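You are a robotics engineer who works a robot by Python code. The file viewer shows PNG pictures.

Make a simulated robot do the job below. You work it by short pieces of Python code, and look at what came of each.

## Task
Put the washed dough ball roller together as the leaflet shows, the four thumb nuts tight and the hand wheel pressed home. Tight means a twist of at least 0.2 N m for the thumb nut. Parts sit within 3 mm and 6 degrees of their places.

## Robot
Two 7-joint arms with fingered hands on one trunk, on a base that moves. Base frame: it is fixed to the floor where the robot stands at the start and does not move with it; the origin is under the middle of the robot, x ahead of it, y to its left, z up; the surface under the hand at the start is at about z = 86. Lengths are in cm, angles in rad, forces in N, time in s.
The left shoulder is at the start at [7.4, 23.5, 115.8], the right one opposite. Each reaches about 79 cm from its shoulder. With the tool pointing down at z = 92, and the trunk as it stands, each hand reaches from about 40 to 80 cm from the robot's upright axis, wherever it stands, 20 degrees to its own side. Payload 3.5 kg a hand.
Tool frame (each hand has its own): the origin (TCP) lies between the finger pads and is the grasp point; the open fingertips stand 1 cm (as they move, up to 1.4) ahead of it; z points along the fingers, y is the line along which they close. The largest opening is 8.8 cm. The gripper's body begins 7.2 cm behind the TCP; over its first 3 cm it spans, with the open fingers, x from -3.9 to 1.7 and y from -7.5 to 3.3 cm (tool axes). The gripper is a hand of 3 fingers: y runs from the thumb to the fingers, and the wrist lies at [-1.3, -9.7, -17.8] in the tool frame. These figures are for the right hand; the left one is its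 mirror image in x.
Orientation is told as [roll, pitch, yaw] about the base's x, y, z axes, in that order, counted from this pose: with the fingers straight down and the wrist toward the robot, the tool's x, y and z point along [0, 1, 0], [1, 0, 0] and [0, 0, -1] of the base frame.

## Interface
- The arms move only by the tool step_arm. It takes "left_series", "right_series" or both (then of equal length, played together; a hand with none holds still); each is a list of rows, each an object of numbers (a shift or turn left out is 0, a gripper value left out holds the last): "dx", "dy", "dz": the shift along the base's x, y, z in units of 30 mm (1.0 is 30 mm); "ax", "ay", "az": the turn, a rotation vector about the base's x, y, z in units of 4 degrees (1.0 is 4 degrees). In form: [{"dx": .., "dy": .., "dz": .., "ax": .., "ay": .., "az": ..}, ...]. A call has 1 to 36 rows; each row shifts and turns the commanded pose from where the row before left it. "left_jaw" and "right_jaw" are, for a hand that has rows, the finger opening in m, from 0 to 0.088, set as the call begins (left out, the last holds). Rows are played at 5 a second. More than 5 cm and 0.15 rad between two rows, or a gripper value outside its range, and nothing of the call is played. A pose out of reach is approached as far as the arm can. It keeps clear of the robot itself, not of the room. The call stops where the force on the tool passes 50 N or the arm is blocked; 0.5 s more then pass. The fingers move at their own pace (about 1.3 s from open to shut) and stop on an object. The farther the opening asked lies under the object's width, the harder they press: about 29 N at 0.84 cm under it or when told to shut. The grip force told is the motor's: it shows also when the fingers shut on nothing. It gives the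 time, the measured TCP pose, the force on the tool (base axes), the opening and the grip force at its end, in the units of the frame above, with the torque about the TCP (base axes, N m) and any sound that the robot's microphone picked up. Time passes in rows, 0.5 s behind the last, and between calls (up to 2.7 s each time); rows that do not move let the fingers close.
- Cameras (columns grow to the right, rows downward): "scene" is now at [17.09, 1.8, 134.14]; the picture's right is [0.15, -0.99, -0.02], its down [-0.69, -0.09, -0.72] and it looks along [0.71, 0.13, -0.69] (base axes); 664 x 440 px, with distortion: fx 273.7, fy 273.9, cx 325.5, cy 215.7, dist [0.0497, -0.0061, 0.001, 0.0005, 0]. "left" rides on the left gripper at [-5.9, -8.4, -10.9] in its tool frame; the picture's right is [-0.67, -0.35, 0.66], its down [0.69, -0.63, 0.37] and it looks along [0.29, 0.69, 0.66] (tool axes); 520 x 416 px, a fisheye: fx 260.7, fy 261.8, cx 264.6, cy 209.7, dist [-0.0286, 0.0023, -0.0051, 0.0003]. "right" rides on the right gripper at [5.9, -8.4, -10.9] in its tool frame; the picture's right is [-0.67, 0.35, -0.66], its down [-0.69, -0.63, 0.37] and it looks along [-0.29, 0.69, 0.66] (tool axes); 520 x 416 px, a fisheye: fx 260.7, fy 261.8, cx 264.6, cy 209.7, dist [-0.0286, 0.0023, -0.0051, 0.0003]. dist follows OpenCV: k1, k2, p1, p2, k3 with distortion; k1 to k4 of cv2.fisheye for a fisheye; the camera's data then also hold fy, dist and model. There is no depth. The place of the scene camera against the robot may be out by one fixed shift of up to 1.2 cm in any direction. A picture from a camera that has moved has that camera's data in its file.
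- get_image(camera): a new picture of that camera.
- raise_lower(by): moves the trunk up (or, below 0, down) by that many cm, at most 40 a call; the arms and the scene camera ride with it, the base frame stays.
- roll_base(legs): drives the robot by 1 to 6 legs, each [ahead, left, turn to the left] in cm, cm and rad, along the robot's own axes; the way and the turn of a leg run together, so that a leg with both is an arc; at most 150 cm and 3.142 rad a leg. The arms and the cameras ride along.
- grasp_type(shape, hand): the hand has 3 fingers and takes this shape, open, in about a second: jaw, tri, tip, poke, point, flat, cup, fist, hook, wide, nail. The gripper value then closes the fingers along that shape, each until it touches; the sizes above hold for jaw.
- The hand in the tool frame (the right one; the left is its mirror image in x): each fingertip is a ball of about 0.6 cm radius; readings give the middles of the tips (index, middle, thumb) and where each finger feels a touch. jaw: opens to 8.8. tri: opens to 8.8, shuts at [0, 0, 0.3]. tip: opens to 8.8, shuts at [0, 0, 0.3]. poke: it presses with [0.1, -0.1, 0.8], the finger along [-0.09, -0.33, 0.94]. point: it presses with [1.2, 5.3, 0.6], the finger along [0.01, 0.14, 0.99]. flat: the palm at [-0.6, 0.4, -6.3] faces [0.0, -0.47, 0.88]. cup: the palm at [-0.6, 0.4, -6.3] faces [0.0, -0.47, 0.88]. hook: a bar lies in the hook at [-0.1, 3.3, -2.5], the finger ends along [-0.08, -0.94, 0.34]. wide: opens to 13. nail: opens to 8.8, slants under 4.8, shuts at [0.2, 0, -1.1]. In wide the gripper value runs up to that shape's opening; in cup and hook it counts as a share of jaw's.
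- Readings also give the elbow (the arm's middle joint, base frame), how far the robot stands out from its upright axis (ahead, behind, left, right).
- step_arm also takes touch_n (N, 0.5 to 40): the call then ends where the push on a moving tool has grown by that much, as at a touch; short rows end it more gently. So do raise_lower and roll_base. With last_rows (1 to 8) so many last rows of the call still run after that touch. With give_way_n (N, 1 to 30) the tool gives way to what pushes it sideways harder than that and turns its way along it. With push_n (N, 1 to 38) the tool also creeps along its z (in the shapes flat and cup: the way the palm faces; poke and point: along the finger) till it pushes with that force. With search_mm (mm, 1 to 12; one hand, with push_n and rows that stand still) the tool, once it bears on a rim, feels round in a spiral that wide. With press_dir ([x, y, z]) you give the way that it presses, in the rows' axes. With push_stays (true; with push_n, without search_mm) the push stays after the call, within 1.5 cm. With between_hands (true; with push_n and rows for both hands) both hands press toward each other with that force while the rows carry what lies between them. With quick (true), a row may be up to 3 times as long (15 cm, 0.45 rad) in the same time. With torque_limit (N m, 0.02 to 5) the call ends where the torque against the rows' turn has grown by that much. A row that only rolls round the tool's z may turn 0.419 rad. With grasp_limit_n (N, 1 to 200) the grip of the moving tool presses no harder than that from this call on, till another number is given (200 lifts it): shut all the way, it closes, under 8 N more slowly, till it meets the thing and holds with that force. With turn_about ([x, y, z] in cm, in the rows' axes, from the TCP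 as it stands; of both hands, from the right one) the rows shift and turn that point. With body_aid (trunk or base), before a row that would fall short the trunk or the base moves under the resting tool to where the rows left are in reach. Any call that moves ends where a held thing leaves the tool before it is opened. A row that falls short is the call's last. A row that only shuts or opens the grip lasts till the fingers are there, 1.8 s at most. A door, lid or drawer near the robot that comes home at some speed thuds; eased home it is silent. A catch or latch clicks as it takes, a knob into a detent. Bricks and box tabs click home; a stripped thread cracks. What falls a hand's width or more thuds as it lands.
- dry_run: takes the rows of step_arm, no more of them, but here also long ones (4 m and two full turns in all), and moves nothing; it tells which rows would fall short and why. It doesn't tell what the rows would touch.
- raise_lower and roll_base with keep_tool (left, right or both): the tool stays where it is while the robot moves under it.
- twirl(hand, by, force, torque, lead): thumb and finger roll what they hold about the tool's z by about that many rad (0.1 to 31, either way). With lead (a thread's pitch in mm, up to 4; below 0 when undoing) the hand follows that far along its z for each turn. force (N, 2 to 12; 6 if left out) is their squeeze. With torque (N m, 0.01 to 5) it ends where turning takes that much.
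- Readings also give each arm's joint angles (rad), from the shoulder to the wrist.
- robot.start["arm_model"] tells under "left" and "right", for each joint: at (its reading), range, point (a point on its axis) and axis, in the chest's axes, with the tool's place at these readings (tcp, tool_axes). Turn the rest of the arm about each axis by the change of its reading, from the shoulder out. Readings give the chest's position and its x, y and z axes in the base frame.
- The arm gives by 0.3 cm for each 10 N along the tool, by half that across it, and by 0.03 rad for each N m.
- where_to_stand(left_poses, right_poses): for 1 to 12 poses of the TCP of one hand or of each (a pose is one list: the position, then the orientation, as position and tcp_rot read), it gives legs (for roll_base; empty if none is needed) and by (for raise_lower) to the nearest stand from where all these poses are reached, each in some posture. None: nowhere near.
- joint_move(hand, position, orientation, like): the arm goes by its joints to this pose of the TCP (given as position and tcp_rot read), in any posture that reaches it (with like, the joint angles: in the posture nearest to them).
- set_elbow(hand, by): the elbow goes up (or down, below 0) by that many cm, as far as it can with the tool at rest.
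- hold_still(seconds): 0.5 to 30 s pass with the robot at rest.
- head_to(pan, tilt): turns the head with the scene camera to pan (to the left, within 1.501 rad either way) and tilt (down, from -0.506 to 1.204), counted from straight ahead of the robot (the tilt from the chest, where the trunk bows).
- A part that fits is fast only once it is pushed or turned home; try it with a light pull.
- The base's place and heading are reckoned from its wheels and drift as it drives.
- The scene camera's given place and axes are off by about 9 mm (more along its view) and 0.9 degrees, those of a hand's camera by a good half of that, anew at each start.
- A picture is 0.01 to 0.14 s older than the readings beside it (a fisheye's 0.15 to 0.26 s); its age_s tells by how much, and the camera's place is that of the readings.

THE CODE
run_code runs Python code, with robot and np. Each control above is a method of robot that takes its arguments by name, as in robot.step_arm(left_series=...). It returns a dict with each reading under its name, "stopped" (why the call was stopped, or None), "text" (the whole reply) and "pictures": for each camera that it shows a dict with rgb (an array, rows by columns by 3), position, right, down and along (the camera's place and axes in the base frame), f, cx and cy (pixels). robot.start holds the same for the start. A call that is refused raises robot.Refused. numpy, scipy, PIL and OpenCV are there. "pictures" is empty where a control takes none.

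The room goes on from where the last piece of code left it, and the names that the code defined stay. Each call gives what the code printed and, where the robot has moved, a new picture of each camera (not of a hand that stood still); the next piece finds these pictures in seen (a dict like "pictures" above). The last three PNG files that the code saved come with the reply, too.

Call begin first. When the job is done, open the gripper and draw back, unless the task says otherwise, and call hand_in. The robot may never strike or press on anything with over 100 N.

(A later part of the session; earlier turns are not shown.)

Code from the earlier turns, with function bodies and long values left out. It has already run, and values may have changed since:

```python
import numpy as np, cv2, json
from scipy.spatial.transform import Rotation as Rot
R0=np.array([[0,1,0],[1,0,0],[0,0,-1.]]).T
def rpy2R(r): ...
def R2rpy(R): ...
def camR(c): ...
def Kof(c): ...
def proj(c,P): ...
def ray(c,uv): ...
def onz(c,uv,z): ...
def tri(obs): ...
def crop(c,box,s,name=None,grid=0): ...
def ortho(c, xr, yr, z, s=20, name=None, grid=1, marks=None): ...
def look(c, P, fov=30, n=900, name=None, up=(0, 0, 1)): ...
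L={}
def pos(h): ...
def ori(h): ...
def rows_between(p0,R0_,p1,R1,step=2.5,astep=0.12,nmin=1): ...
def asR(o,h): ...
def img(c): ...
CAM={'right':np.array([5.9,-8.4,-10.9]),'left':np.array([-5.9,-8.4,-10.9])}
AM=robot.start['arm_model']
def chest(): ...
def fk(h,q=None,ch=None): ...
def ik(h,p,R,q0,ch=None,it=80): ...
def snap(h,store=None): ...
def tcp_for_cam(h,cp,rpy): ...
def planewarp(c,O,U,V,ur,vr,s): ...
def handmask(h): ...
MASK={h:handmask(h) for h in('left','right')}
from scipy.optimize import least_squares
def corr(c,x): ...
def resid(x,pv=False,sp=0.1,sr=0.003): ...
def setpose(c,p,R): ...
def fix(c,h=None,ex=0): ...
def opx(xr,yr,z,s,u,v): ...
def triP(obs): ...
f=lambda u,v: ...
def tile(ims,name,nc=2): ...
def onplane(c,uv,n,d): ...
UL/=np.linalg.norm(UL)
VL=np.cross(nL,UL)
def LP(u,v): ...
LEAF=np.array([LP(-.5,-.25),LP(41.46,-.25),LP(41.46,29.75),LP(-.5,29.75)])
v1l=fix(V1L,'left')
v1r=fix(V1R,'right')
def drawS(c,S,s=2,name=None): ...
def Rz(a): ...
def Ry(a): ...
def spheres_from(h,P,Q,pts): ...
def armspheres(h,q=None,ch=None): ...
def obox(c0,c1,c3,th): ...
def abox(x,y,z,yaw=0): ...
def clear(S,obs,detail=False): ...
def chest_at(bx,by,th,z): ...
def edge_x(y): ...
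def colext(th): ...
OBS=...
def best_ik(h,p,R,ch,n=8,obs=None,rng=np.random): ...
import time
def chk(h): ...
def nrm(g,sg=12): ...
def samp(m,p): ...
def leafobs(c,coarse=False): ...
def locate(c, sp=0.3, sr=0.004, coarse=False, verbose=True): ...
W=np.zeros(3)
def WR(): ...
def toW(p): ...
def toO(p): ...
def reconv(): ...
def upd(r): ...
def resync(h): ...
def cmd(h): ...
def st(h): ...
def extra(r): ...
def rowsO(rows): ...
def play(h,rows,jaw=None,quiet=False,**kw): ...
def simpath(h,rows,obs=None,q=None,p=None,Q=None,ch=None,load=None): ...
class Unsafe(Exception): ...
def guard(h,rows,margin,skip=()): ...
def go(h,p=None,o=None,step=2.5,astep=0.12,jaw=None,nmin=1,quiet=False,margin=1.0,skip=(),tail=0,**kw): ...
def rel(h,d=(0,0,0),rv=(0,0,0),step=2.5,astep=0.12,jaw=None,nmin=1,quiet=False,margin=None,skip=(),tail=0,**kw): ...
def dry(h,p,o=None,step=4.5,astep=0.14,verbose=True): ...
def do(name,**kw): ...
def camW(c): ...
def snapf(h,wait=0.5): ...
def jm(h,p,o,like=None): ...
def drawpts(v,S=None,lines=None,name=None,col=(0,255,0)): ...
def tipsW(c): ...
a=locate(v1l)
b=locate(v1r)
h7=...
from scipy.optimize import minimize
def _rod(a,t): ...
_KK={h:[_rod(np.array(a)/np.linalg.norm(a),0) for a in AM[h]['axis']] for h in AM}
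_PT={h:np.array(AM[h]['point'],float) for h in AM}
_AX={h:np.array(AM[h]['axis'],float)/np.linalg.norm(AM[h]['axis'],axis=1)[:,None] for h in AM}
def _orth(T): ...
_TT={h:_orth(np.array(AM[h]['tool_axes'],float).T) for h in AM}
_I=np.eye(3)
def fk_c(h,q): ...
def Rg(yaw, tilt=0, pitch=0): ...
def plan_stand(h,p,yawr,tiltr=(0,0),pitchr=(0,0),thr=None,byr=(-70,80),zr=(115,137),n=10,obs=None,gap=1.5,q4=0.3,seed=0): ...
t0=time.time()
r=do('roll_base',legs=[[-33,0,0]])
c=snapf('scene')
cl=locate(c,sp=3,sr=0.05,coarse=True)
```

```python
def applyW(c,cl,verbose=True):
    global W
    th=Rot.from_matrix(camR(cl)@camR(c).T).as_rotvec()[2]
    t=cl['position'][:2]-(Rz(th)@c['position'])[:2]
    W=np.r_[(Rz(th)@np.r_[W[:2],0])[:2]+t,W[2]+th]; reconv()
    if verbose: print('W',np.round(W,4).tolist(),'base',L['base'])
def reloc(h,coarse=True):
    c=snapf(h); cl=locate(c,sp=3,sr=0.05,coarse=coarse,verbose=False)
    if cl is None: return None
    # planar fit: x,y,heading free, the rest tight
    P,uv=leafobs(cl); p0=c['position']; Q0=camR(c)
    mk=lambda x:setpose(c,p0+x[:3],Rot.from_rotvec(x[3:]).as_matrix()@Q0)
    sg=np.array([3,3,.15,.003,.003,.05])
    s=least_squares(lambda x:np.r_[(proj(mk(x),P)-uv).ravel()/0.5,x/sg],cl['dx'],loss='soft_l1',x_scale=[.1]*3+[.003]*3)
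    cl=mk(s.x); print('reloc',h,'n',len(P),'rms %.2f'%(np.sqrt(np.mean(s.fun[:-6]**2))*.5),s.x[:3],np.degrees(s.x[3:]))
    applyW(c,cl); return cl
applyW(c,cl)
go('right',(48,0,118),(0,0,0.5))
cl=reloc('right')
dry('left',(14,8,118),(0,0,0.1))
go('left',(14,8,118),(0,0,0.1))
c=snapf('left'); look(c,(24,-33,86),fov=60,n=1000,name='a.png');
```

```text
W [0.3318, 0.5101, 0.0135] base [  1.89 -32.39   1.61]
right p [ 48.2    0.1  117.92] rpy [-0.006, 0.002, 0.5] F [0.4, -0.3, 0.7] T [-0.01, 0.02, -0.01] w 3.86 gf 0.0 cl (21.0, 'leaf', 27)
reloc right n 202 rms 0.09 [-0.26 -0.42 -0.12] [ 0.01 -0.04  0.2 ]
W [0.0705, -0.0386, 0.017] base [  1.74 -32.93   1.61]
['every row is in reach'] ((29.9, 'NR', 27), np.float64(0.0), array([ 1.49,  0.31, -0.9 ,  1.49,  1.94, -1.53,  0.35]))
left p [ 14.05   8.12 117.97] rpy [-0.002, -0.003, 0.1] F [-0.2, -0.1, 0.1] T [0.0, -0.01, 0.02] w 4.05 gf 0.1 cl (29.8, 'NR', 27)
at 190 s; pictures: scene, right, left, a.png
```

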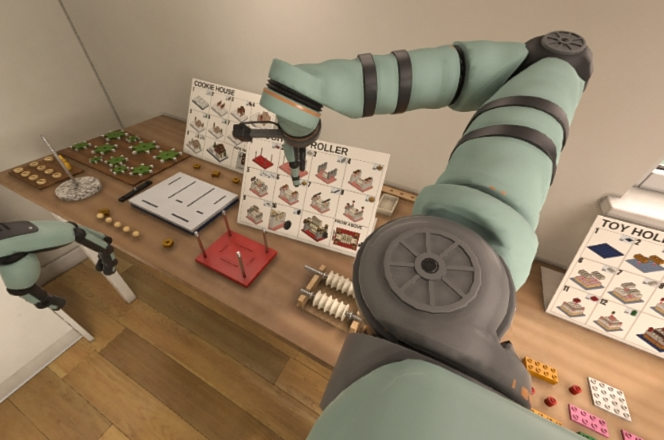

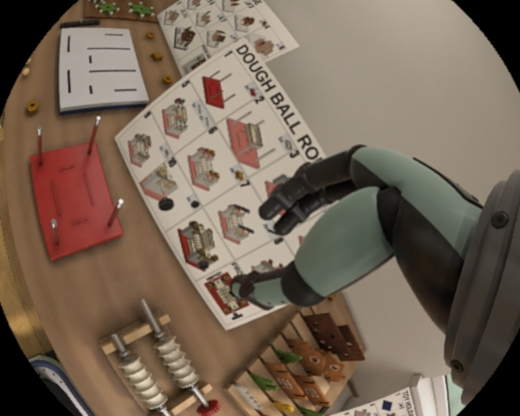

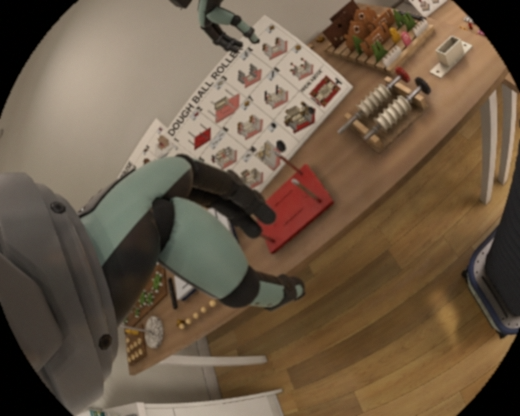

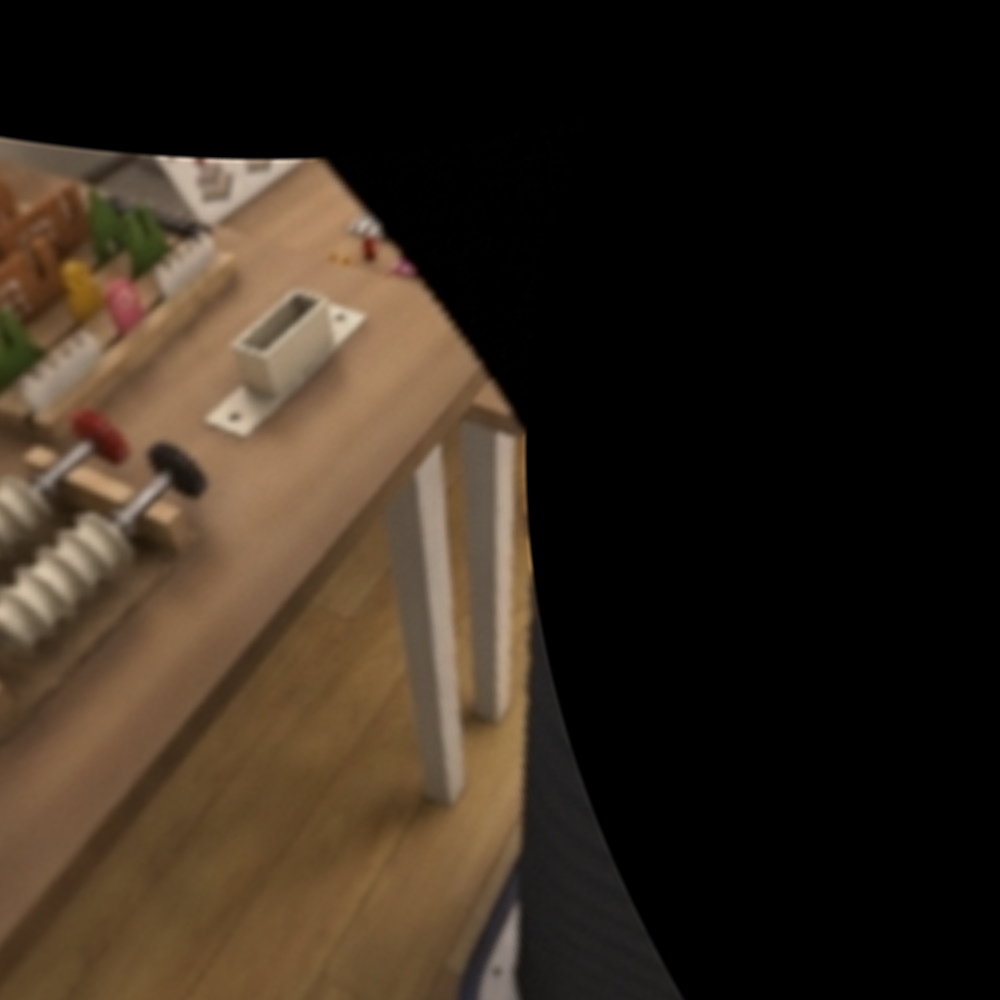

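```python
go('right',(52,-12,122),(0,0,0.5))
for p,o in [((30,8,116),(0,0,-0.6)),((28,8,116),(0,0,-0.4)),((26,10,116),(0,0,-0.5))]: dry('left',p,o)
```

```text
>> right hand out of reach, approached as far as the arm can: row 6 (row 6: joint 2, 4 at its end (1 is at the shoulder); short by 1.8 cm and 0.0 rad)
right p [ 51.57 -10.16 121.3 ] rpy [-0.004, 0.004, 0.503] F [0.4, -0.3, 0.6] T [-0.01, 0.01, 0.01] w 3.86 gf 0.1 cl (21.3, 'leaf', 27)
["left hand would fall short: row 5, 6 (row 5: the arm would meet the robot's body; short by 1.8 cm and 0.07 rad; no clear posture reaches the last pose from here; it does with the base 7.1 cm ahead and -7.1 to the left; it does with the tool turned by [0.419, -0.297, 0.0] rad about the base axes; with body_aid the robot looks for a place from which the rows are in reach)"] ((21.8, 'NR', 27), np.float64(0.234), array([ 1.89, -0.37, -0.61,  0.11,  2.2 , -1.78, -0.78]))
["left hand would fall short: row 4 (row 4: the arm would meet the robot's body; short by 1.8 cm and 0.07 rad; no clear posture reaches the last pose from here; it does with the base 10.0 cm ahead and 0.0 to the left; it does with the tool turned by [0.471, -0.209, 0.0] rad about the base axes; with body_aid the robot looks for a place from which the rows are in reach)"] ((21.8, 'NR', 27), np.float64(0.1), array([ 1.82, -0.32, -0.71,  0.34,  2.17, -1.66, -0.56]))
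['left hand would fall short: row 5 (row 5: the arm is stretched; short by 2.0 cm and 0.105 rad; no clear posture reaches the last pose from here; it does with the base 10.0 cm ahead and 0.0 to the left; it does with the tool turned by [0.454, -0.262, 0.0] rad about the base axes; with body_aid the robot looks for a place from which the rows are in reach)'] ((21.9, 'NR', 27), np.float64(0.104), array([ 1.72, -0.25, -0.71,  0.46,  2.17, -1.76, -0.57]))
at 193 s; pictures: scene, right
```

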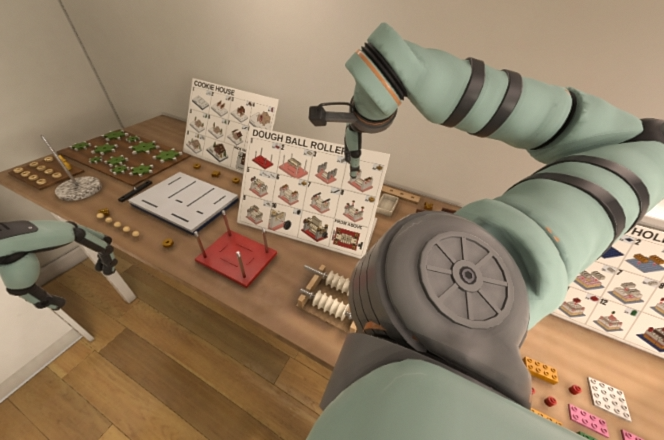

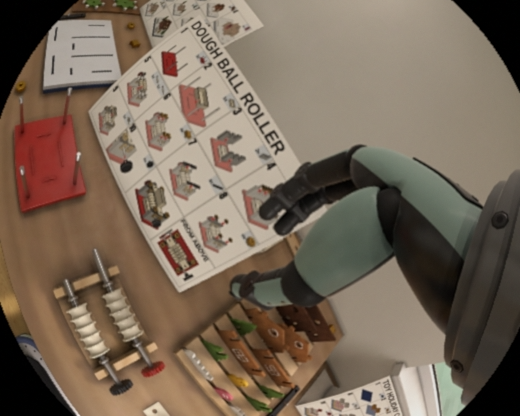

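```python
CAMR={h:None for h in('left','right')}
for h in('left','right'):
    c=snapf(h,0); CAMR[h]=(c['R'].T@(c['position']-c['tcp']),c['R'].T@camR(c),{k:c[k] for k in('f','fy','cx','cy','dist','model','hand')})
def vcam(h,p,R):
    t,Q,d=CAMR[h]; return setpose(d,np.array(p)+R@t,R@Q)
def visible(h,p,R,P,m=15):
    c=vcam(h,p,R); uv=proj(c,P)[0]; u,v=int(uv[0]),int(uv[1])
    return m<u<520-m and m<v<416-m and MASK[h][v,u]>0, uv
for yaw in (2.6,3.0,3.4):
    for pitch in (0,-0.3):
        R=Rg(yaw,0,pitch); p=np.array([26,2,122.])-R@CAM['right']
        print(yaw,pitch,p,visible('right',p,R,(24,-30,86))); dry('right',p,R)
```

```text
2.6 0 [ 21.84  11.39 111.1 ] (False, array([-79.2 , 226.75]))
['right hand would fall short: row 2, 3, 4, 5, 7 (row 2: joint 2, 4 at its end (1 is at the shoulder); short by 2.6 cm and 0.14 rad; another posture of the arm reaches the last pose; with body_aid the robot looks for a place from which the rows are in reach)'] ((17.9, 'rack', 7), np.float64(0.158), array([ 2.29,  1.29, -2.54,  2.16, -1.6 ,  0.19, -2.97]))
2.6 -0.3 [ 24.93   9.53 109.1 ] (False, array([-41.7 , 183.91]))
['right hand would fall short: row 12, 13, 14, 15, 16 (row 12: joint 7 at its end (1 is at the shoulder); short by 0.8 cm and 0.052 rad; another posture of the arm reaches the last pose; with body_aid the robot looks for a place from which the rows are in reach)'] ((17.9, 'NR', 27), np.float64(0.208), array([ 2.29,  1.2 , -2.54,  2.17, -1.69,  0.48, -2.97]))
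3.0 0 [ 18.52   9.03 111.1 ] (False, array([-47.7 , 156.08]))
['right hand would fall short: row 1, 2, 3, 4, 5, 6, 8, 10, 16, 17, 18 (row 1: joint 2, 4 at its end (1 is at the shoulder); short by 0.5 cm and 0.035 rad; another posture of the arm reaches the last pose; with body_aid the robot looks for a place from which the rows are in reach)'] ((19.6, 'rack', 7), np.float64(1.282), array([-0.14,  2.1 ,  0.18,  2.15, -1.73,  0.41, -2.97]))
3.0 -0.3 [ 22.08   8.52 109.1 ] (False, array([ -4.25, 112.24]))
['right hand would fall short: row 2, 3, 5, 13, 14, 15, 16, 17, 18 (row 2: joint 2, 4 at its end (1 is at the shoulder); short by 1.1 cm and 0.07 rad; another posture of the arm reaches the last pose; with body_aid the robot looks for a place from which the rows are in reach)'] ((19.2, 'NR', 28), np.float64(1.104), array([-0.82,  2.54,  0.63,  2.24, -1.93,  0.35, -2.97]))
3.4 0 [ 16.37   5.56 111.1 ] (False, array([  7.33, 114.84]))
['right hand would fall short: row 1, 2, 3, 4, 5, 6, 7, 8, 9, 11, 17, 18, 19, 20, 21 (row 1: joint 2, 4 at its end (1 is at the shoulder); short by 0.8 cm and 0.07 rad; another posture of the arm reaches the last pose; with body_aid the robot looks for a place from which the rows are in reach)'] ((21.5, 'rack', 7), np.float64(0.648), array([-0.9 ,  2.54,  0.67,  1.91, -2.83, -0.9 , -1.67]))
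3.4 -0.3 [ 19.85   6.48 109.1 ] (np.True_, array([55.6 , 67.07]))
['right hand would fall short: row 2, 3, 4, 5, 7, 15, 16, 17, 18, 19, 20, 21 (row 2: joint 2, 4 at its end (1 is at the shoulder); short by 1.9 cm and 0.14 rad; another posture of the arm reaches the last pose; with body_aid the robot looks for a place from which the rows are in reach)'] ((20.1, 'NR', 28), np.float64(0.565), array([-0.77,  2.54,  0.53,  2.35, -2.23,  0.16, -2.97]))
at 193 s; pictures: scene
```

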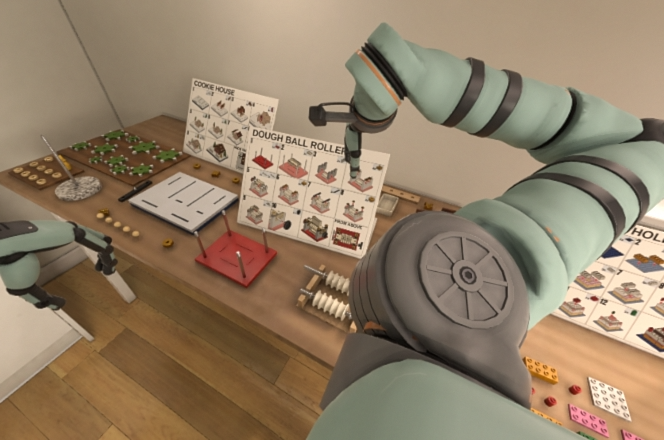

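```python
ok=[]
for cp in [(20,0,124),(18,4,120),(15,4,122)]:
  for yaw in (0.1,0.5,-0.3):
    for roll in (-0.5,-0.9):
        R=Rot.from_rotvec([roll,0,0]).as_matrix()@Rg(yaw); p=np.array(cp)-R@CAM['left']
        v=visible('left',p,R,(24,-30,86)); 
        if v[0]:
            r=dry('left',p,R,verbose=False); t=r['text'].split('\n')[0]
            print(cp,yaw,roll,p,v[1],t[:110])
```

```text
(20, 0, 124) 0.1 -0.5 [ 27.77   0.66 111.22] [476.72 263.81] every row is in reach
(20, 0, 124) 0.1 -0.9 [ 27.77  -4.37 111.97] [389.77 328.48] every row is in reach
(20, 0, 124) 0.5 -0.5 [ 24.54   2.85 110.02] [490.39 275.92] every row is in reach
(20, 0, 124) 0.5 -0.9 [ 24.54  -2.82 110.01] [391.44 302.88] every row is in reach
(20, 0, 124) -0.3 -0.5 [ 29.77  -2.46 112.92] [459.37 259.32] left hand would fall short: row 5 (row 5: the arm would meet the robot's body; short by 1.4 cm and 0.035 rad; 
(20, 0, 124) -0.3 -0.9 [ 29.77  -6.58 114.75] [397.02 351.91] left hand would fall short: row 7 (row 7: the arm would meet the robot's body; short by 1.9 cm and 0.087 rad; 
(18, 4, 120) 0.1 -0.5 [ 25.77   4.66 107.22] [492.46 232.39] every row is in reach
(18, 4, 120) 0.1 -0.9 [ 25.77  -0.37 107.97] [411.65 302.28] every row is in reach
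(18, 4, 120) 0.5 -0.9 [ 22.54   1.18 106.01] [419.79 285.74] every row is in reach
(18, 4, 120) -0.3 -0.5 [ 27.77   1.54 108.92] [464.06 224.66] left hand would fall short: row 5 (row 5: the arm would meet the robot's body; short by 2.1 cm and 0.07 rad; n
(18, 4, 120) -0.3 -0.9 [ 27.77  -2.58 110.75] [409.35 320.19] left hand would fall short: row 7 (row 7: the arm would meet the robot's body; short by 2.6 cm and 0.14 rad; n
(15, 4, 122) 0.1 -0.5 [ 22.77   4.66 109.22] [478.63 226.37] every row is in reach
(15, 4, 122) 0.1 -0.9 [ 22.77  -0.37 109.97] [398.46 294.23] every row is in reach
(15, 4, 122) 0.5 -0.5 [ 19.54   6.85 108.02] [504.86 240.58] every row is in reach
(15, 4, 122) 0.5 -0.9 [ 19.54   1.18 108.01] [410.71 272.81] every row is in reach
(15, 4, 122) -0.3 -0.5 [ 24.77   1.54 110.92] [448.84 225.32] every row is in reach
(15, 4, 122) -0.3 -0.9 [ 24.77  -2.58 112.75] [393.68 318.13] every row is in reach
at 193 s; pictures: scene
```

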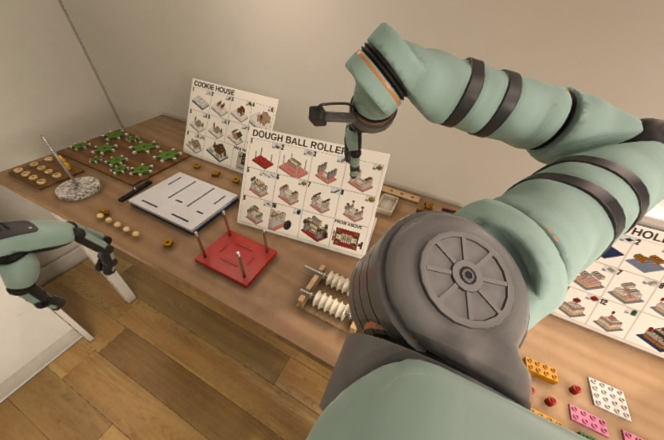

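```python
R=Rot.from_rotvec([-0.9,0,0]).as_matrix()@Rg(0.1); p=np.array((20,0,124))-R@CAM['left']
go('left',p,R); c=snapf('left')
v=look(c,(22,-33,86),fov=70,n=1000)
ls=[[(edge_x(y),y,86.1) for y in (0,-20,-40,-50)]]
b=L['base']
for w in (16,18,20): ls.append([np.r_[b[:2],0]+Rz(b[2])@np.array([xx,-w,86]) for xx in (12,-12)])
drawpts(v,lines=ls,name='a.png'); ortho(c,(10,40),(-70,-5),86.1,s=20,name='b.png',grid=2);
```

```text
left p [ 27.71  -4.08 111.96] rpy [-0.897, 0.078, 0.058] F [1.1, 0.3, -0.1] T [0.0, 0.02, 0.0] w 4.05 gf 0.1 cl (19.8, 'NR', 27)
at 196 s; pictures: scene, left, a.png, b.png
```

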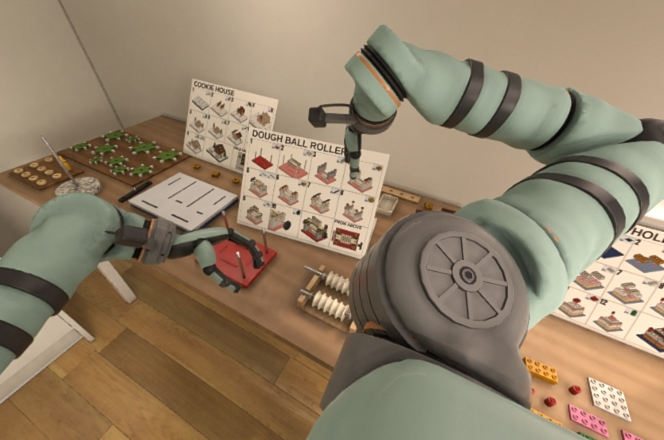

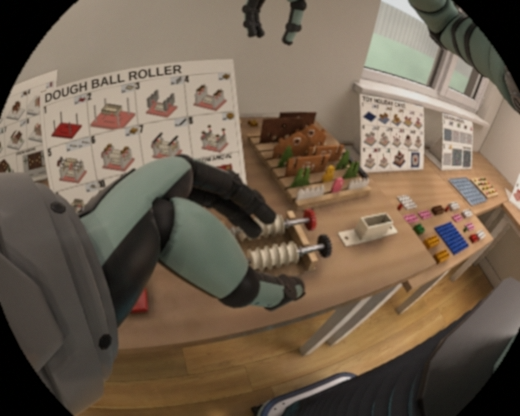

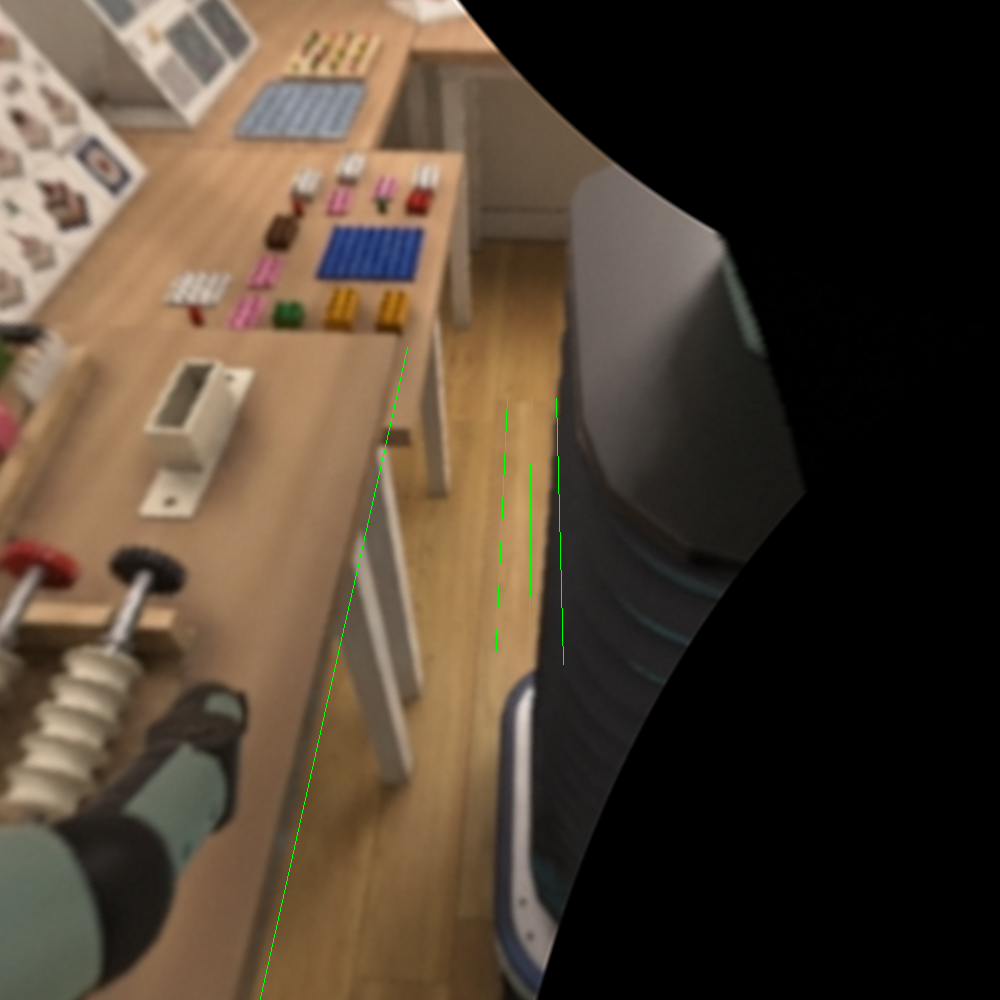

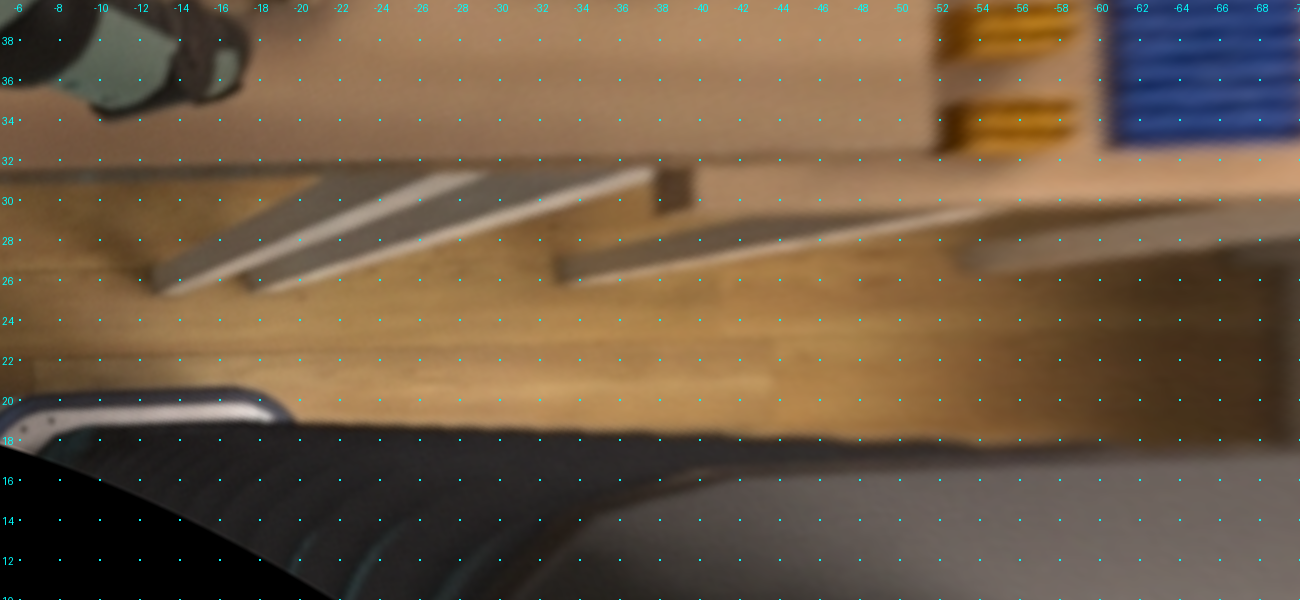

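```python
def edge_x(y): return 30.95-0.023*y
def colext(th):
    r=5; t=th-0.023
    return (15.7-r)*abs(np.cos(t))+(16.4-r)*abs(np.sin(t))+r
def drive(x=None,y=None,th=None,first='turn'):
    b=L['base']; x=b[0] if x is None else x; y=b[1] if y is None else y; th=b[2] if th is None else th
    legs=[]; dth=th-b[2]
    d=(Rz(th if first=='turn' else b[2]).T@np.array([x-b[0],y-b[1],0]))[:2]
    mv=[[float(d[0]),float(d[1]),0.0]] if np.linalg.norm(d)>0.2 else []
    tn=[[0.0,0.0,float(dth)]] if abs(dth)>0.004 else []
    legs=tn+mv if first=='turn' else mv+tn
    r=do('roll_base',legs=legs); print('base',L['base'],'gap %.1f'%(edge_x(L['base'][1])-L['base'][0]-colext(L['base'][2])),r['stopped']); return r
go('right',(48,-3,120),(0,0,0.5))
drive(9,-33,1.594); reloc('right')
drive(13.0,-33); reloc('right')
c=snapf('left'); ortho(c,(20,40),(-70,-5),86.1,s=20,name='b.png',grid=2);
```

```text
right p [ 47.89  -2.94 120.18] rpy [0.001, -0.004, 0.501] F [-0.2, 0.3, 0.3] T [0.01, 0.0, -0.01] w 3.86 gf 0.1 cl (22.8, 'leaf', 27)
base [  8.97 -33.2    1.59] gap 6.3 None
reloc right n 270 rms 0.10 [-0.6   0.09  0.15] [-0.07 -0.3   0.11]
W [-0.5335, -0.0336, 0.019] base [  8.29 -33.14   1.6 ]
base [ 13.3  -32.85   1.59] gap 2.0 None
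reloc right n 285 rms 0.10 [ 0.15 -0.16 -0.07] [ 0.01 -0.2  -0.01]
W [-0.3788, -0.1825, 0.0188] base [ 13.4  -32.99   1.59]
at 202 s; pictures: scene, right, left, b.png
```

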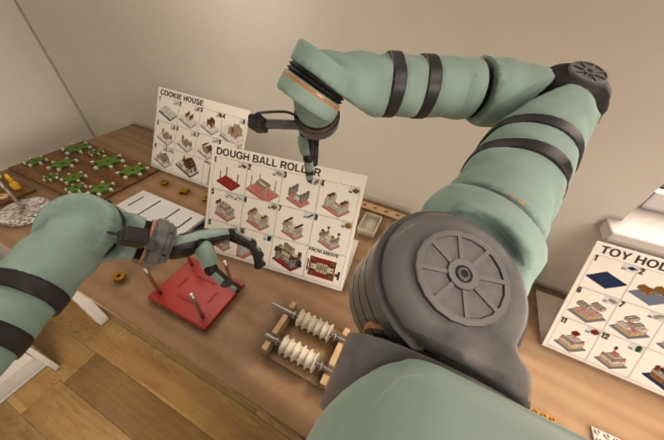

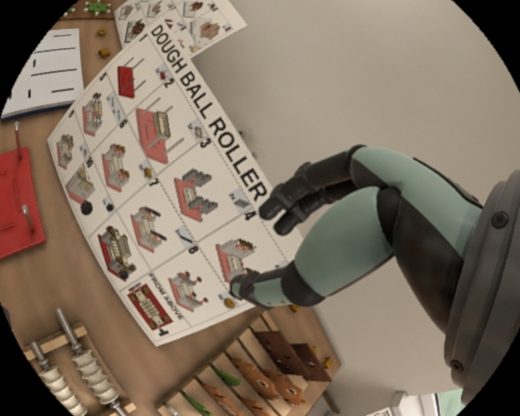

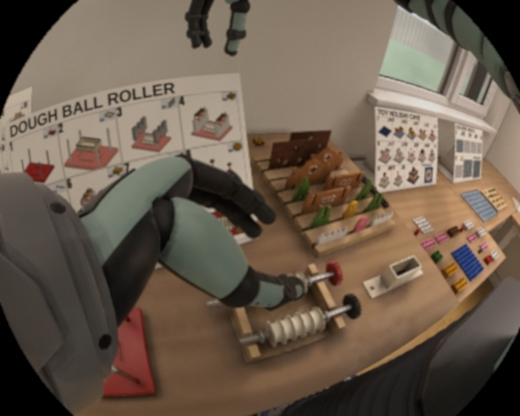

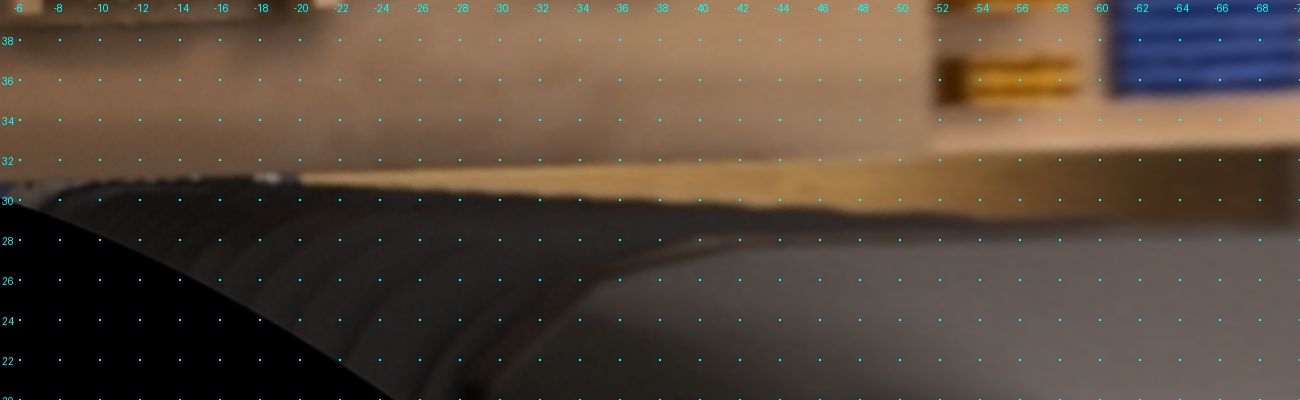

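```python
go('left',(8,6,120),(0,0,1.2))
go('right',(66,-22,122),(0,0,0.3)); r1=snapf('right')
dry('right',(84,-24,114),(0,0,0.7))
go('right',(84,-24,114),(0,0,0.7)); r2=snapf('right')
print(L['right_joint angles'])
do('head_to',pan=-1.2,tilt=0.55); s1=snapf('scene')
ortho(r2,(72,104),(-30,25),87,s=24,name='a.png',grid=2);
ortho(r1,(52,104),(-55,0),87,s=22,name='b.png',grid=2);
```

```text
left p [  7.5    6.06 119.98] rpy [-0.002, -0.006, 1.198] F [-0.5, -0.4, -0.7] T [0.01, -0.03, -0.02] w 4.05 gf 0.1 cl (37.4, 'NR', 27)
  >> right hand out of reach, approached as far as the arm can: row 4 (row 4: joint 2, 4 at its end (1 is at the shoulder); short by 2.5 cm and 0.017 rad)
right p [ 62.56 -10.55 120.95] rpy [0.004, 0.0, 0.417] F [-0.2, -0.4, 0.0] T [-0.01, 0.0, 0.01] w 3.86 gf 0.1 cl (13.0, 'leaf', 27)
['right hand would fall short: row 1, 2, 3, 4, 5, 6 (row 1: joint 2, 4 at its end (1 is at the shoulder); short by 2.7 cm and 0.035 rad; another posture of the arm reaches the last pose; with body_aid the robot looks for a place from which the rows are in reach)'] ((1.9, 'leaf', 27), np.float64(0.519), array([ 0.45,  2.54, -1.68,  1.89, -0.9 ,  0.07, -2.97]))
  >> right hand out of reach, approached as far as the arm can: row 1 (row 1: joint 2, 4 at its end (1 is at the shoulder); short by 0.8 cm and 0.0 rad)
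right p [ 63.8  -11.4  120.69] rpy [0.001, 0.001, 0.429] F [0.7, -0.7, 0.6] T [0.03, -0.02, -0.01] w 3.86 gf 0.0 cl (12.1, 'leaf', 27)
[1.792, 2.559, -1.538, 2.505, -2.494, 1.967, -2.36]
at 211 s; pictures: scene, right, left, a.png, b.png
```

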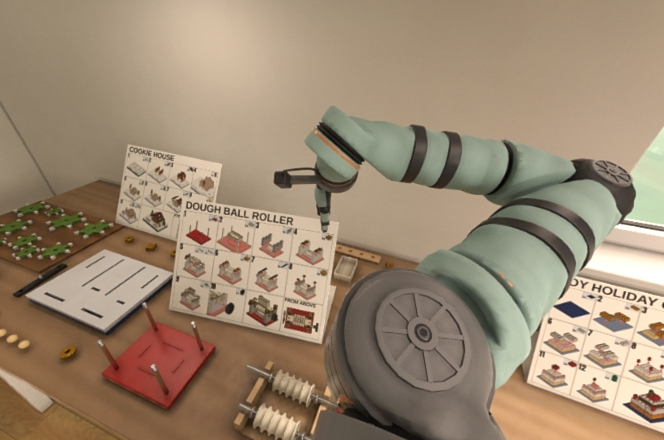

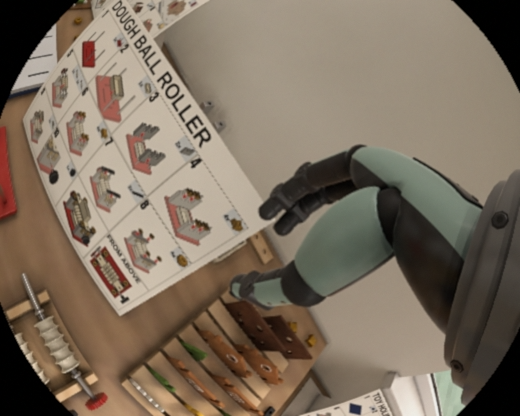

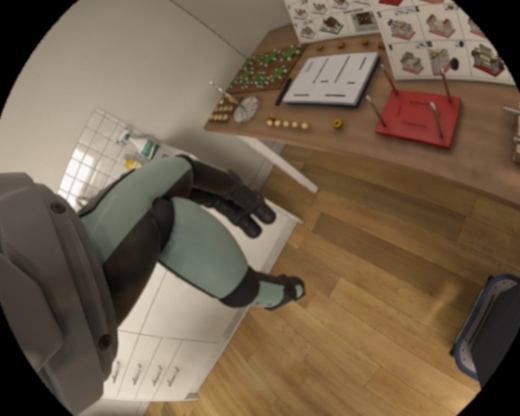

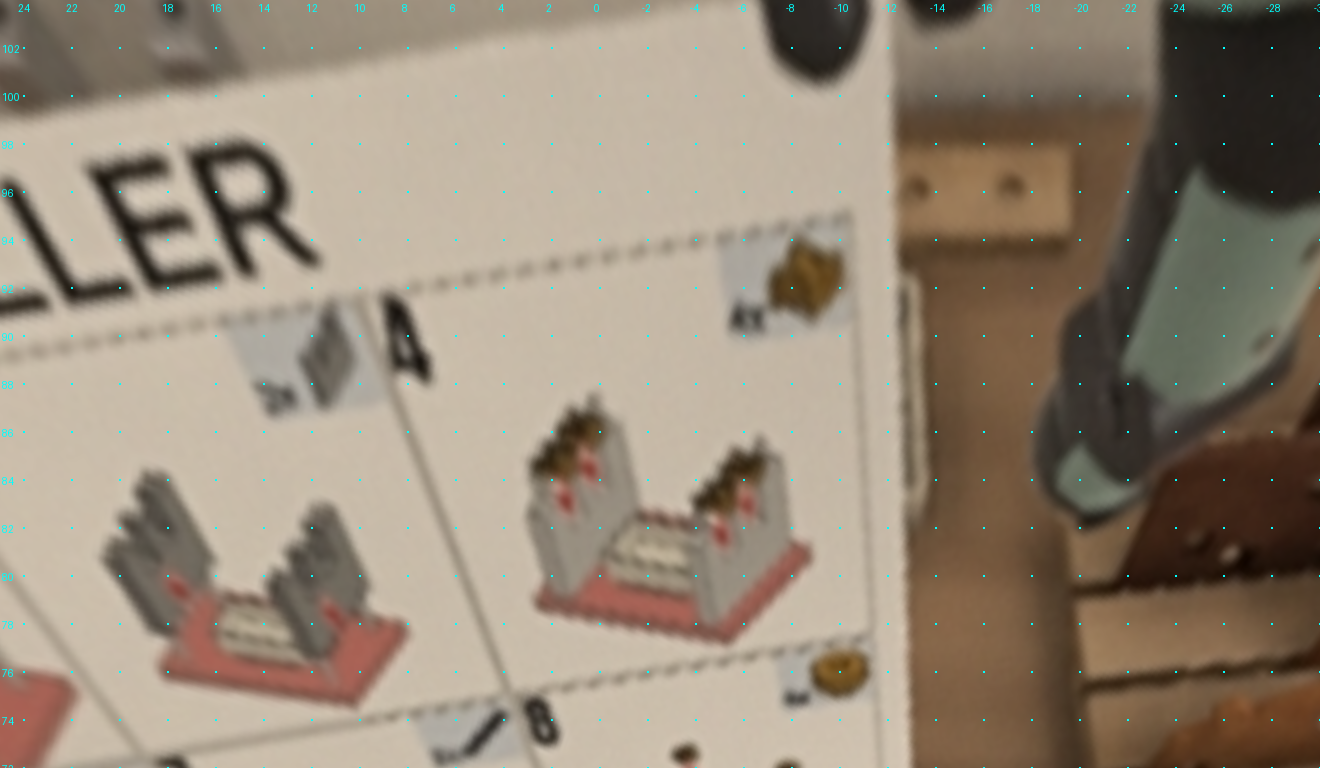

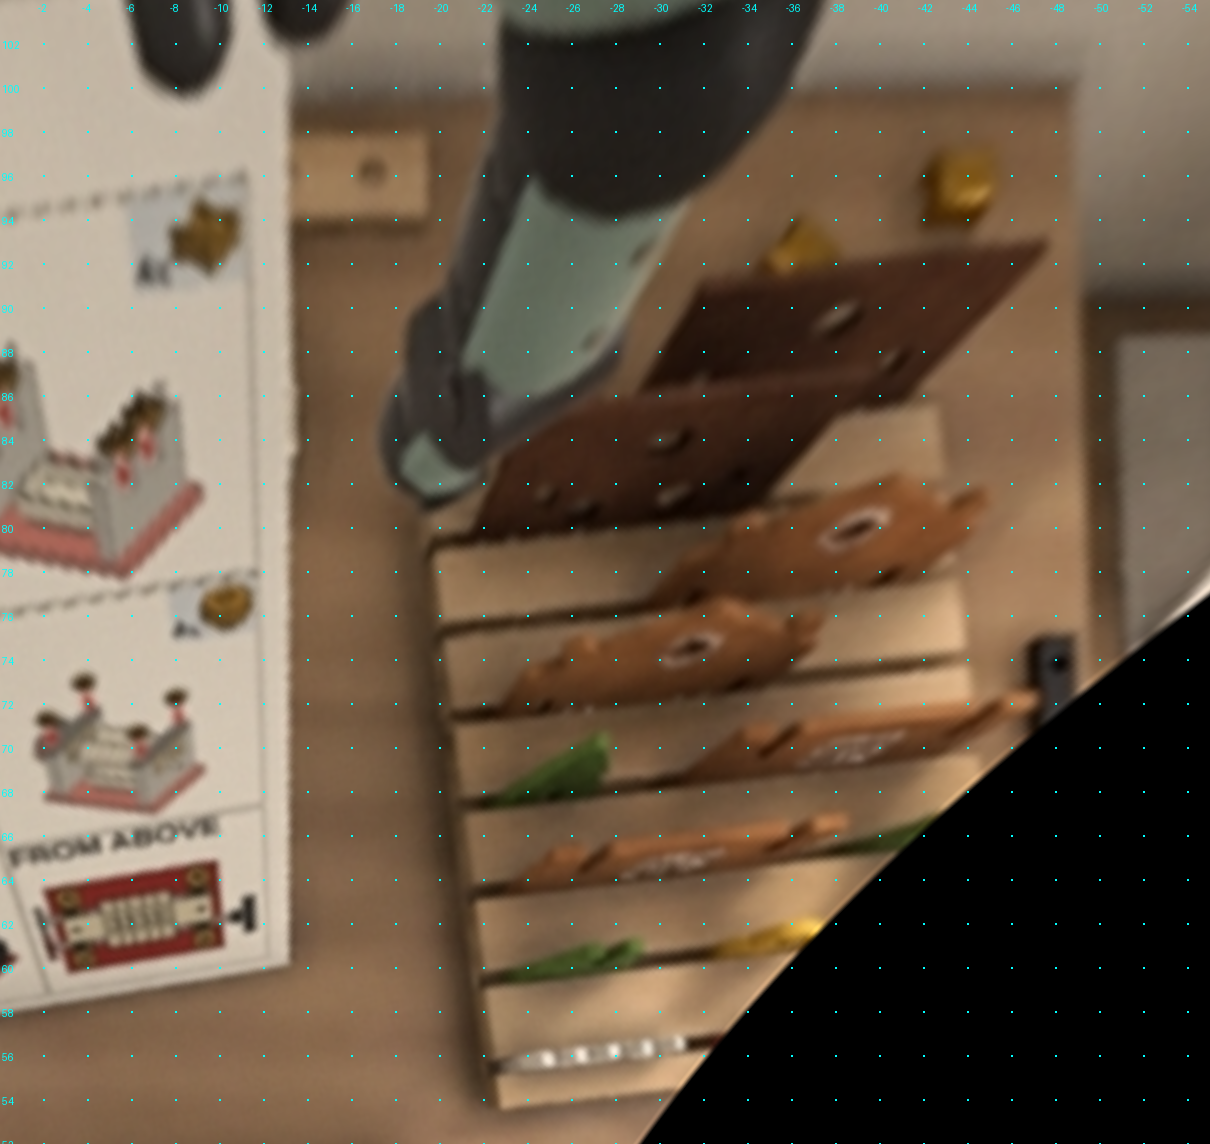

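```python
r1l=locate(r1); cl=locate(snapf('left',0),coarse=True)
del OBS['rack']
def rackbox(x0,x1,y0,y1,z):
    Rr=Rz(0.11); c=np.array([53.7,-22.7,0])+Rr@np.array([(x0+x1)/2,(y0+y1)/2,0]); c[2]=(86+z)/2
    return (c,Rr,np.array([abs(x1-x0),abs(y1-y0),z-86])/2)
OBS['rack0']=rackbox(0,29.5,0,-23.6,88); OBS['rack1']=rackbox(1,14.5,-.5,-23.5,94); OBS['rack2']=rackbox(17,27,-1.5,-23,96)
OBS['rack3']=rackbox(29,30.6,-9.5,-22.5,96)
def sols(h,p,R,ch=None,n=24,obs=None,seed=0,show=6):
    obs=obs or OBS; rg=np.array(AM[h]['range']); rng=np.random.default_rng(seed); out=[]
    for k in range(n):
        q0=np.array([rng.uniform(0,2.2),rng.uniform(0.5,2),rng.uniform(-2.2,1.5),1.0,rng.uniform(-2.6,2.6),rng.uniform(-2,2),rng.uniform(-2.6,2.6)])
        q,e=ik(h,p,R,q0,ch,40)
        if e>0.01: continue
        lim=np.minimum(q-rg[:,0],rg[:,1]-q).min()
        out.append((clear(armspheres(h,q,ch),obs),round(float(lim),2),q))
    out.sort(key=lambda o:-(min(o[0][0],5)+4*min(o[1],0.5)))
    for o in out[:show]: print('  ',o[0],'lim',o[1],o[2],'elbow',fk(h,o[2],ch)[2][3])
    return out
print(L['chest position'])
for yaw in (1.59,0.02):
    print(yaw); o=sols('right',np.array([87.3,-10.3,87.6]),Rg(yaw),n=40)
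print('low trunk'); ch=chest_at(13.4,-33,1.59,118); o=sols('right',np.array([87.3,-10.3,87.6]),Rg(1.59),ch,n=40)
```

```text
locate n 298 rms 0.10 dp [ 0.3   0.01 -0.16] dr(deg) [-0.07  0.01 -0.07]
locate n 61 rms 0.18 dp [ 0.18  0.32 -0.04] dr(deg) [ 0.01 -0.03  0.08]
[ 13.56 -35.08 127.33]
1.59
   (1.4, 'rack2', 25) lim 0.72 [-0.1   1.47 -0.84  0.75 -0.18  0.88  1.22] elbow [ 67.33 -29.69 121.9 ]
   (1.4, 'rack2', 25) lim 0.72 [ 0.03  1.51 -1.13  0.76  0.05  0.9   1.11] elbow [ 67.4  -28.34 122.68]
   (1.4, 'rack2', 25) lim 0.72 [-0.09  1.47 -0.85  0.75 -0.17  0.88  1.21] elbow [ 67.34 -29.63 121.92]
   (1.4, 'rack2', 25) lim 0.73 [ 0.06  0.82  1.18  0.76  1.38 -1.66 -0.85] elbow [ 61.35 -27.94 108.74]
   (1.4, 'rack2', 25) lim 0.71 [-0.16  1.43 -0.66  0.75 -0.35  0.89  1.29] elbow [ 67.22 -30.51 121.21]
   (1.4, 'rack2', 25) lim 0.73 [ 0.31  1.53 -1.67  0.76  0.41  0.96  0.94] elbow [ 67.24 -25.78 123.53]
0.02
   (0.0, 'leaf', 18) lim 1.0 [-0.15  0.69  0.68  1.34  0.57 -1.48  1.36] elbow [ 58.26 -32.96 105.28]
   (-0.2, 'leaf', 18) lim 0.95 [-0.01  0.55  0.9   1.35  0.39 -1.49  1.14] elbow [ 55.14 -29.42 102.66]
   (-0.5, 'leaf', 17) lim 0.73 [ 0.32  1.68 -1.34  1.36  1.1  -0.7   2.27] elbow [ 67.5  -25.99 128.19]
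   (-0.6, 'leaf', 17) lim 0.71 [ 0.39  1.68 -1.43  1.36  1.1  -0.69  2.29] elbow [ 67.43 -25.55 128.42]
   (-0.6, 'leaf', 17) lim 0.71 [ 0.38  1.68 -1.42  1.36  1.1  -0.69  2.29] elbow [ 67.44 -25.61 128.4 ]
   (-0.8, 'leaf', 17) lim 0.67 [ 0.56  1.68 -1.65  1.36  1.09 -0.65  2.33] elbow [ 67.25 -24.56 128.91]
low trunk
   (1.4, 'rack2', 25) lim 0.71 [ 0.14  1.85 -1.39  1.07  0.36  0.96  0.96] elbow [ 67.09 -26.08 123.25]
   (1.4, 'rack2', 25) lim 0.71 [ 0.12  1.85 -1.37  1.07  0.36  0.96  0.97] elbow [ 67.1  -26.11 123.24]
   (1.4, 'rack2', 25) lim 0.71 [ 0.39  1.85 -1.67  1.08  0.39  0.98  0.94] elbow [ 67.04 -25.53 123.36]
   (1.4, 'rack1', 7) lim 0.53 [ 0.42  0.82  1.69  1.07  1.13 -2.33 -0.6 ] elbow [ 60.53 -19.36 100.13]
   (1.4, 'rack2', 25) lim 0.73 [-0.27  1.84 -0.93  1.06  0.3   0.93  1.02] elbow [ 67.19 -27.12 122.97]
   (1.4, 'rack2', 25) lim 0.46 [-0.69  1.4   0.33  1.03 -0.99  0.99  1.65] elbow [ 66.92 -35.53 115.7 ]
at 211 s; pictures: none, as the robot has not moved
```

```python
def simway(h,q,way,ch=None,obs=None,load=None,verbose=True):
    # way: list of (p,R); q is the posture at way[0]
    qs=[np.array(q)]
    for (p0,Q0),(p1,Q1) in zip(way[:-1],way[1:]):
        w,e,q=simpath(h,rows_between(np.array(p0,float),Q0,p1,Q1,2.0,0.1),obs,np.array(q),np.array(p0,float),Q0,ch,load); qs.append(q)
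        if verbose: print('  ',np.array(p1),w,'err',e,'q',q)
    return qs
qT=np.array([0.03,1.51,-1.13,0.76,0.05,0.9,1.11])
way=[((87.3,-10.3,87.6),Rg(1.59)),((87.3,-10.3,100),Rg(1.59)),((87,-20,104),Rg(1.59)),((70,-20,106),Rg(1.59)),((50,-5,106),Rg(1.59)),((45,5,106),Rg(1.59)),((43,18,106),Rg(0.8)),((43,18,104),Rg(0.02)),((43,18,89),Rg(0.02))]
qs=simway('right',qT,way)
way=[((87.3,-10.3,87.6),Rg(1.59)),((87.3,-10.3,120),Rg(1.59)),((60,5,124),Rg(1.59)),((40,14,124),Rg(1.59))]
qs=simway('right',qT,way)
```

```text
[ 87.3 -10.3 100. ] (3.0, 'rack2', 25) err 0.0 q [-0.12  1.9  -1.09  1.09  0.23  0.93  1.11]
   [ 87 -20 104] (7.6, 'wall', 19) err 0.0 q [-0.29  2.07 -1.37  1.24  0.59  1.24  0.67]
   [ 70 -20 106] (3.1, 'leaf', 27) err 0.0 q [-0.18  2.49 -1.48  2.11  0.98  0.99  0.25]
   [ 50  -5 106] (3.9, 'leaf', 27) err 0.109 q [ 2.29  2.54 -2.54  2.48  1.38 -1.14  0.82]
   [ 45   5 106] (11.0, 'FR', 27) err 0.035 q [ 2.11  1.7  -2.51  2.35  0.92 -0.8   1.65]
   [ 43  18 106] (10.8, 'FR', 27) err 0.0 q [ 2.    1.05 -2.35  1.84  1.51 -1.16  2.41]
   [ 43  18 104] (10.4, 'FR', 27) err 0.0 q [ 1.95  0.77 -2.41  1.51  2.17 -1.45  2.89]
   [43 18 89] (2.2, 'NR', 21) err 0.0 q [ 1.6   0.58 -2.4   1.24  2.01 -1.27  2.91]
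   [ 87.3 -10.3 120. ] (3.2, 'rack2', 25) err 0.0 q [-0.16  2.3  -1.2   1.08  0.21  1.35  1.16]
   [ 60   5 124] (9.2, 'wall', 19) err 0.0 q [ 0.29  2.54 -0.6   1.96 -0.68  0.61  2.71]
   [ 40  14 124] (18.4, 'leaf', 27) err 0.288 q [-0.33  2.54  0.25  1.81 -0.67  0.62  2.97]
at 211 s; pictures: none, as the robot has not moved
```

```python
def simjoint(h,q0,q1,n=30,obs=None):
    obs=obs or OBS; worst=(99,); P=[]
    for t in np.linspace(0,1,n):
        q=np.array(q0)*(1-t)+np.array(q1)*t; c=clear(armspheres(h,q),obs); P.append(fk(h,q)[0]); worst=min(worst,c,key=lambda c:c[0])
    P=np.array(P); print('  joint path',worst,'min',P.min(0),'max',P.max(0)); return worst
go('right',(52,6,120),(0,0,0.9)); go('right',(42,14,122),(0,0,1.59)); q=np.array(L['right_joint angles']); print(q)
qf=q.copy(); qf[4]+=np.pi; qf[5]*=-1; qf[6]+=np.pi
qf,e=ik('right',pos('right'),ori('right'),qf); print(qf,e)
simjoint('right',q,qf)
```

```text
right p [ 52.09   5.93 119.71] rpy [0.001, 0.001, 0.902] F [-0.1, 0.2, -0.4] T [-0.01, 0.03, 0.02] w 3.86 gf 0.0 cl (18.3, 'leaf', 27)
right p [ 42.15  14.18 122.01] rpy [-0.004, 0.0, 1.592] F [0.8, -0.2, -0.2] T [-0.03, 0.02, 0.02] w 3.86 gf 0.1 cl (25.6, 'leaf', 7)
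[ 1.86  1.61 -1.6   2.07 -2.06  1.29 -2.56]
[ 1.83  1.59 -1.57  2.05  1.8  -1.3   1.3 ] 5.798374938983917e-05
  joint path (25.3, 'leaf', 7) min [ 26.43  12.03 122.01] max [ 42.6   23.85 141.25]
at 216 s; pictures: scene, right
```

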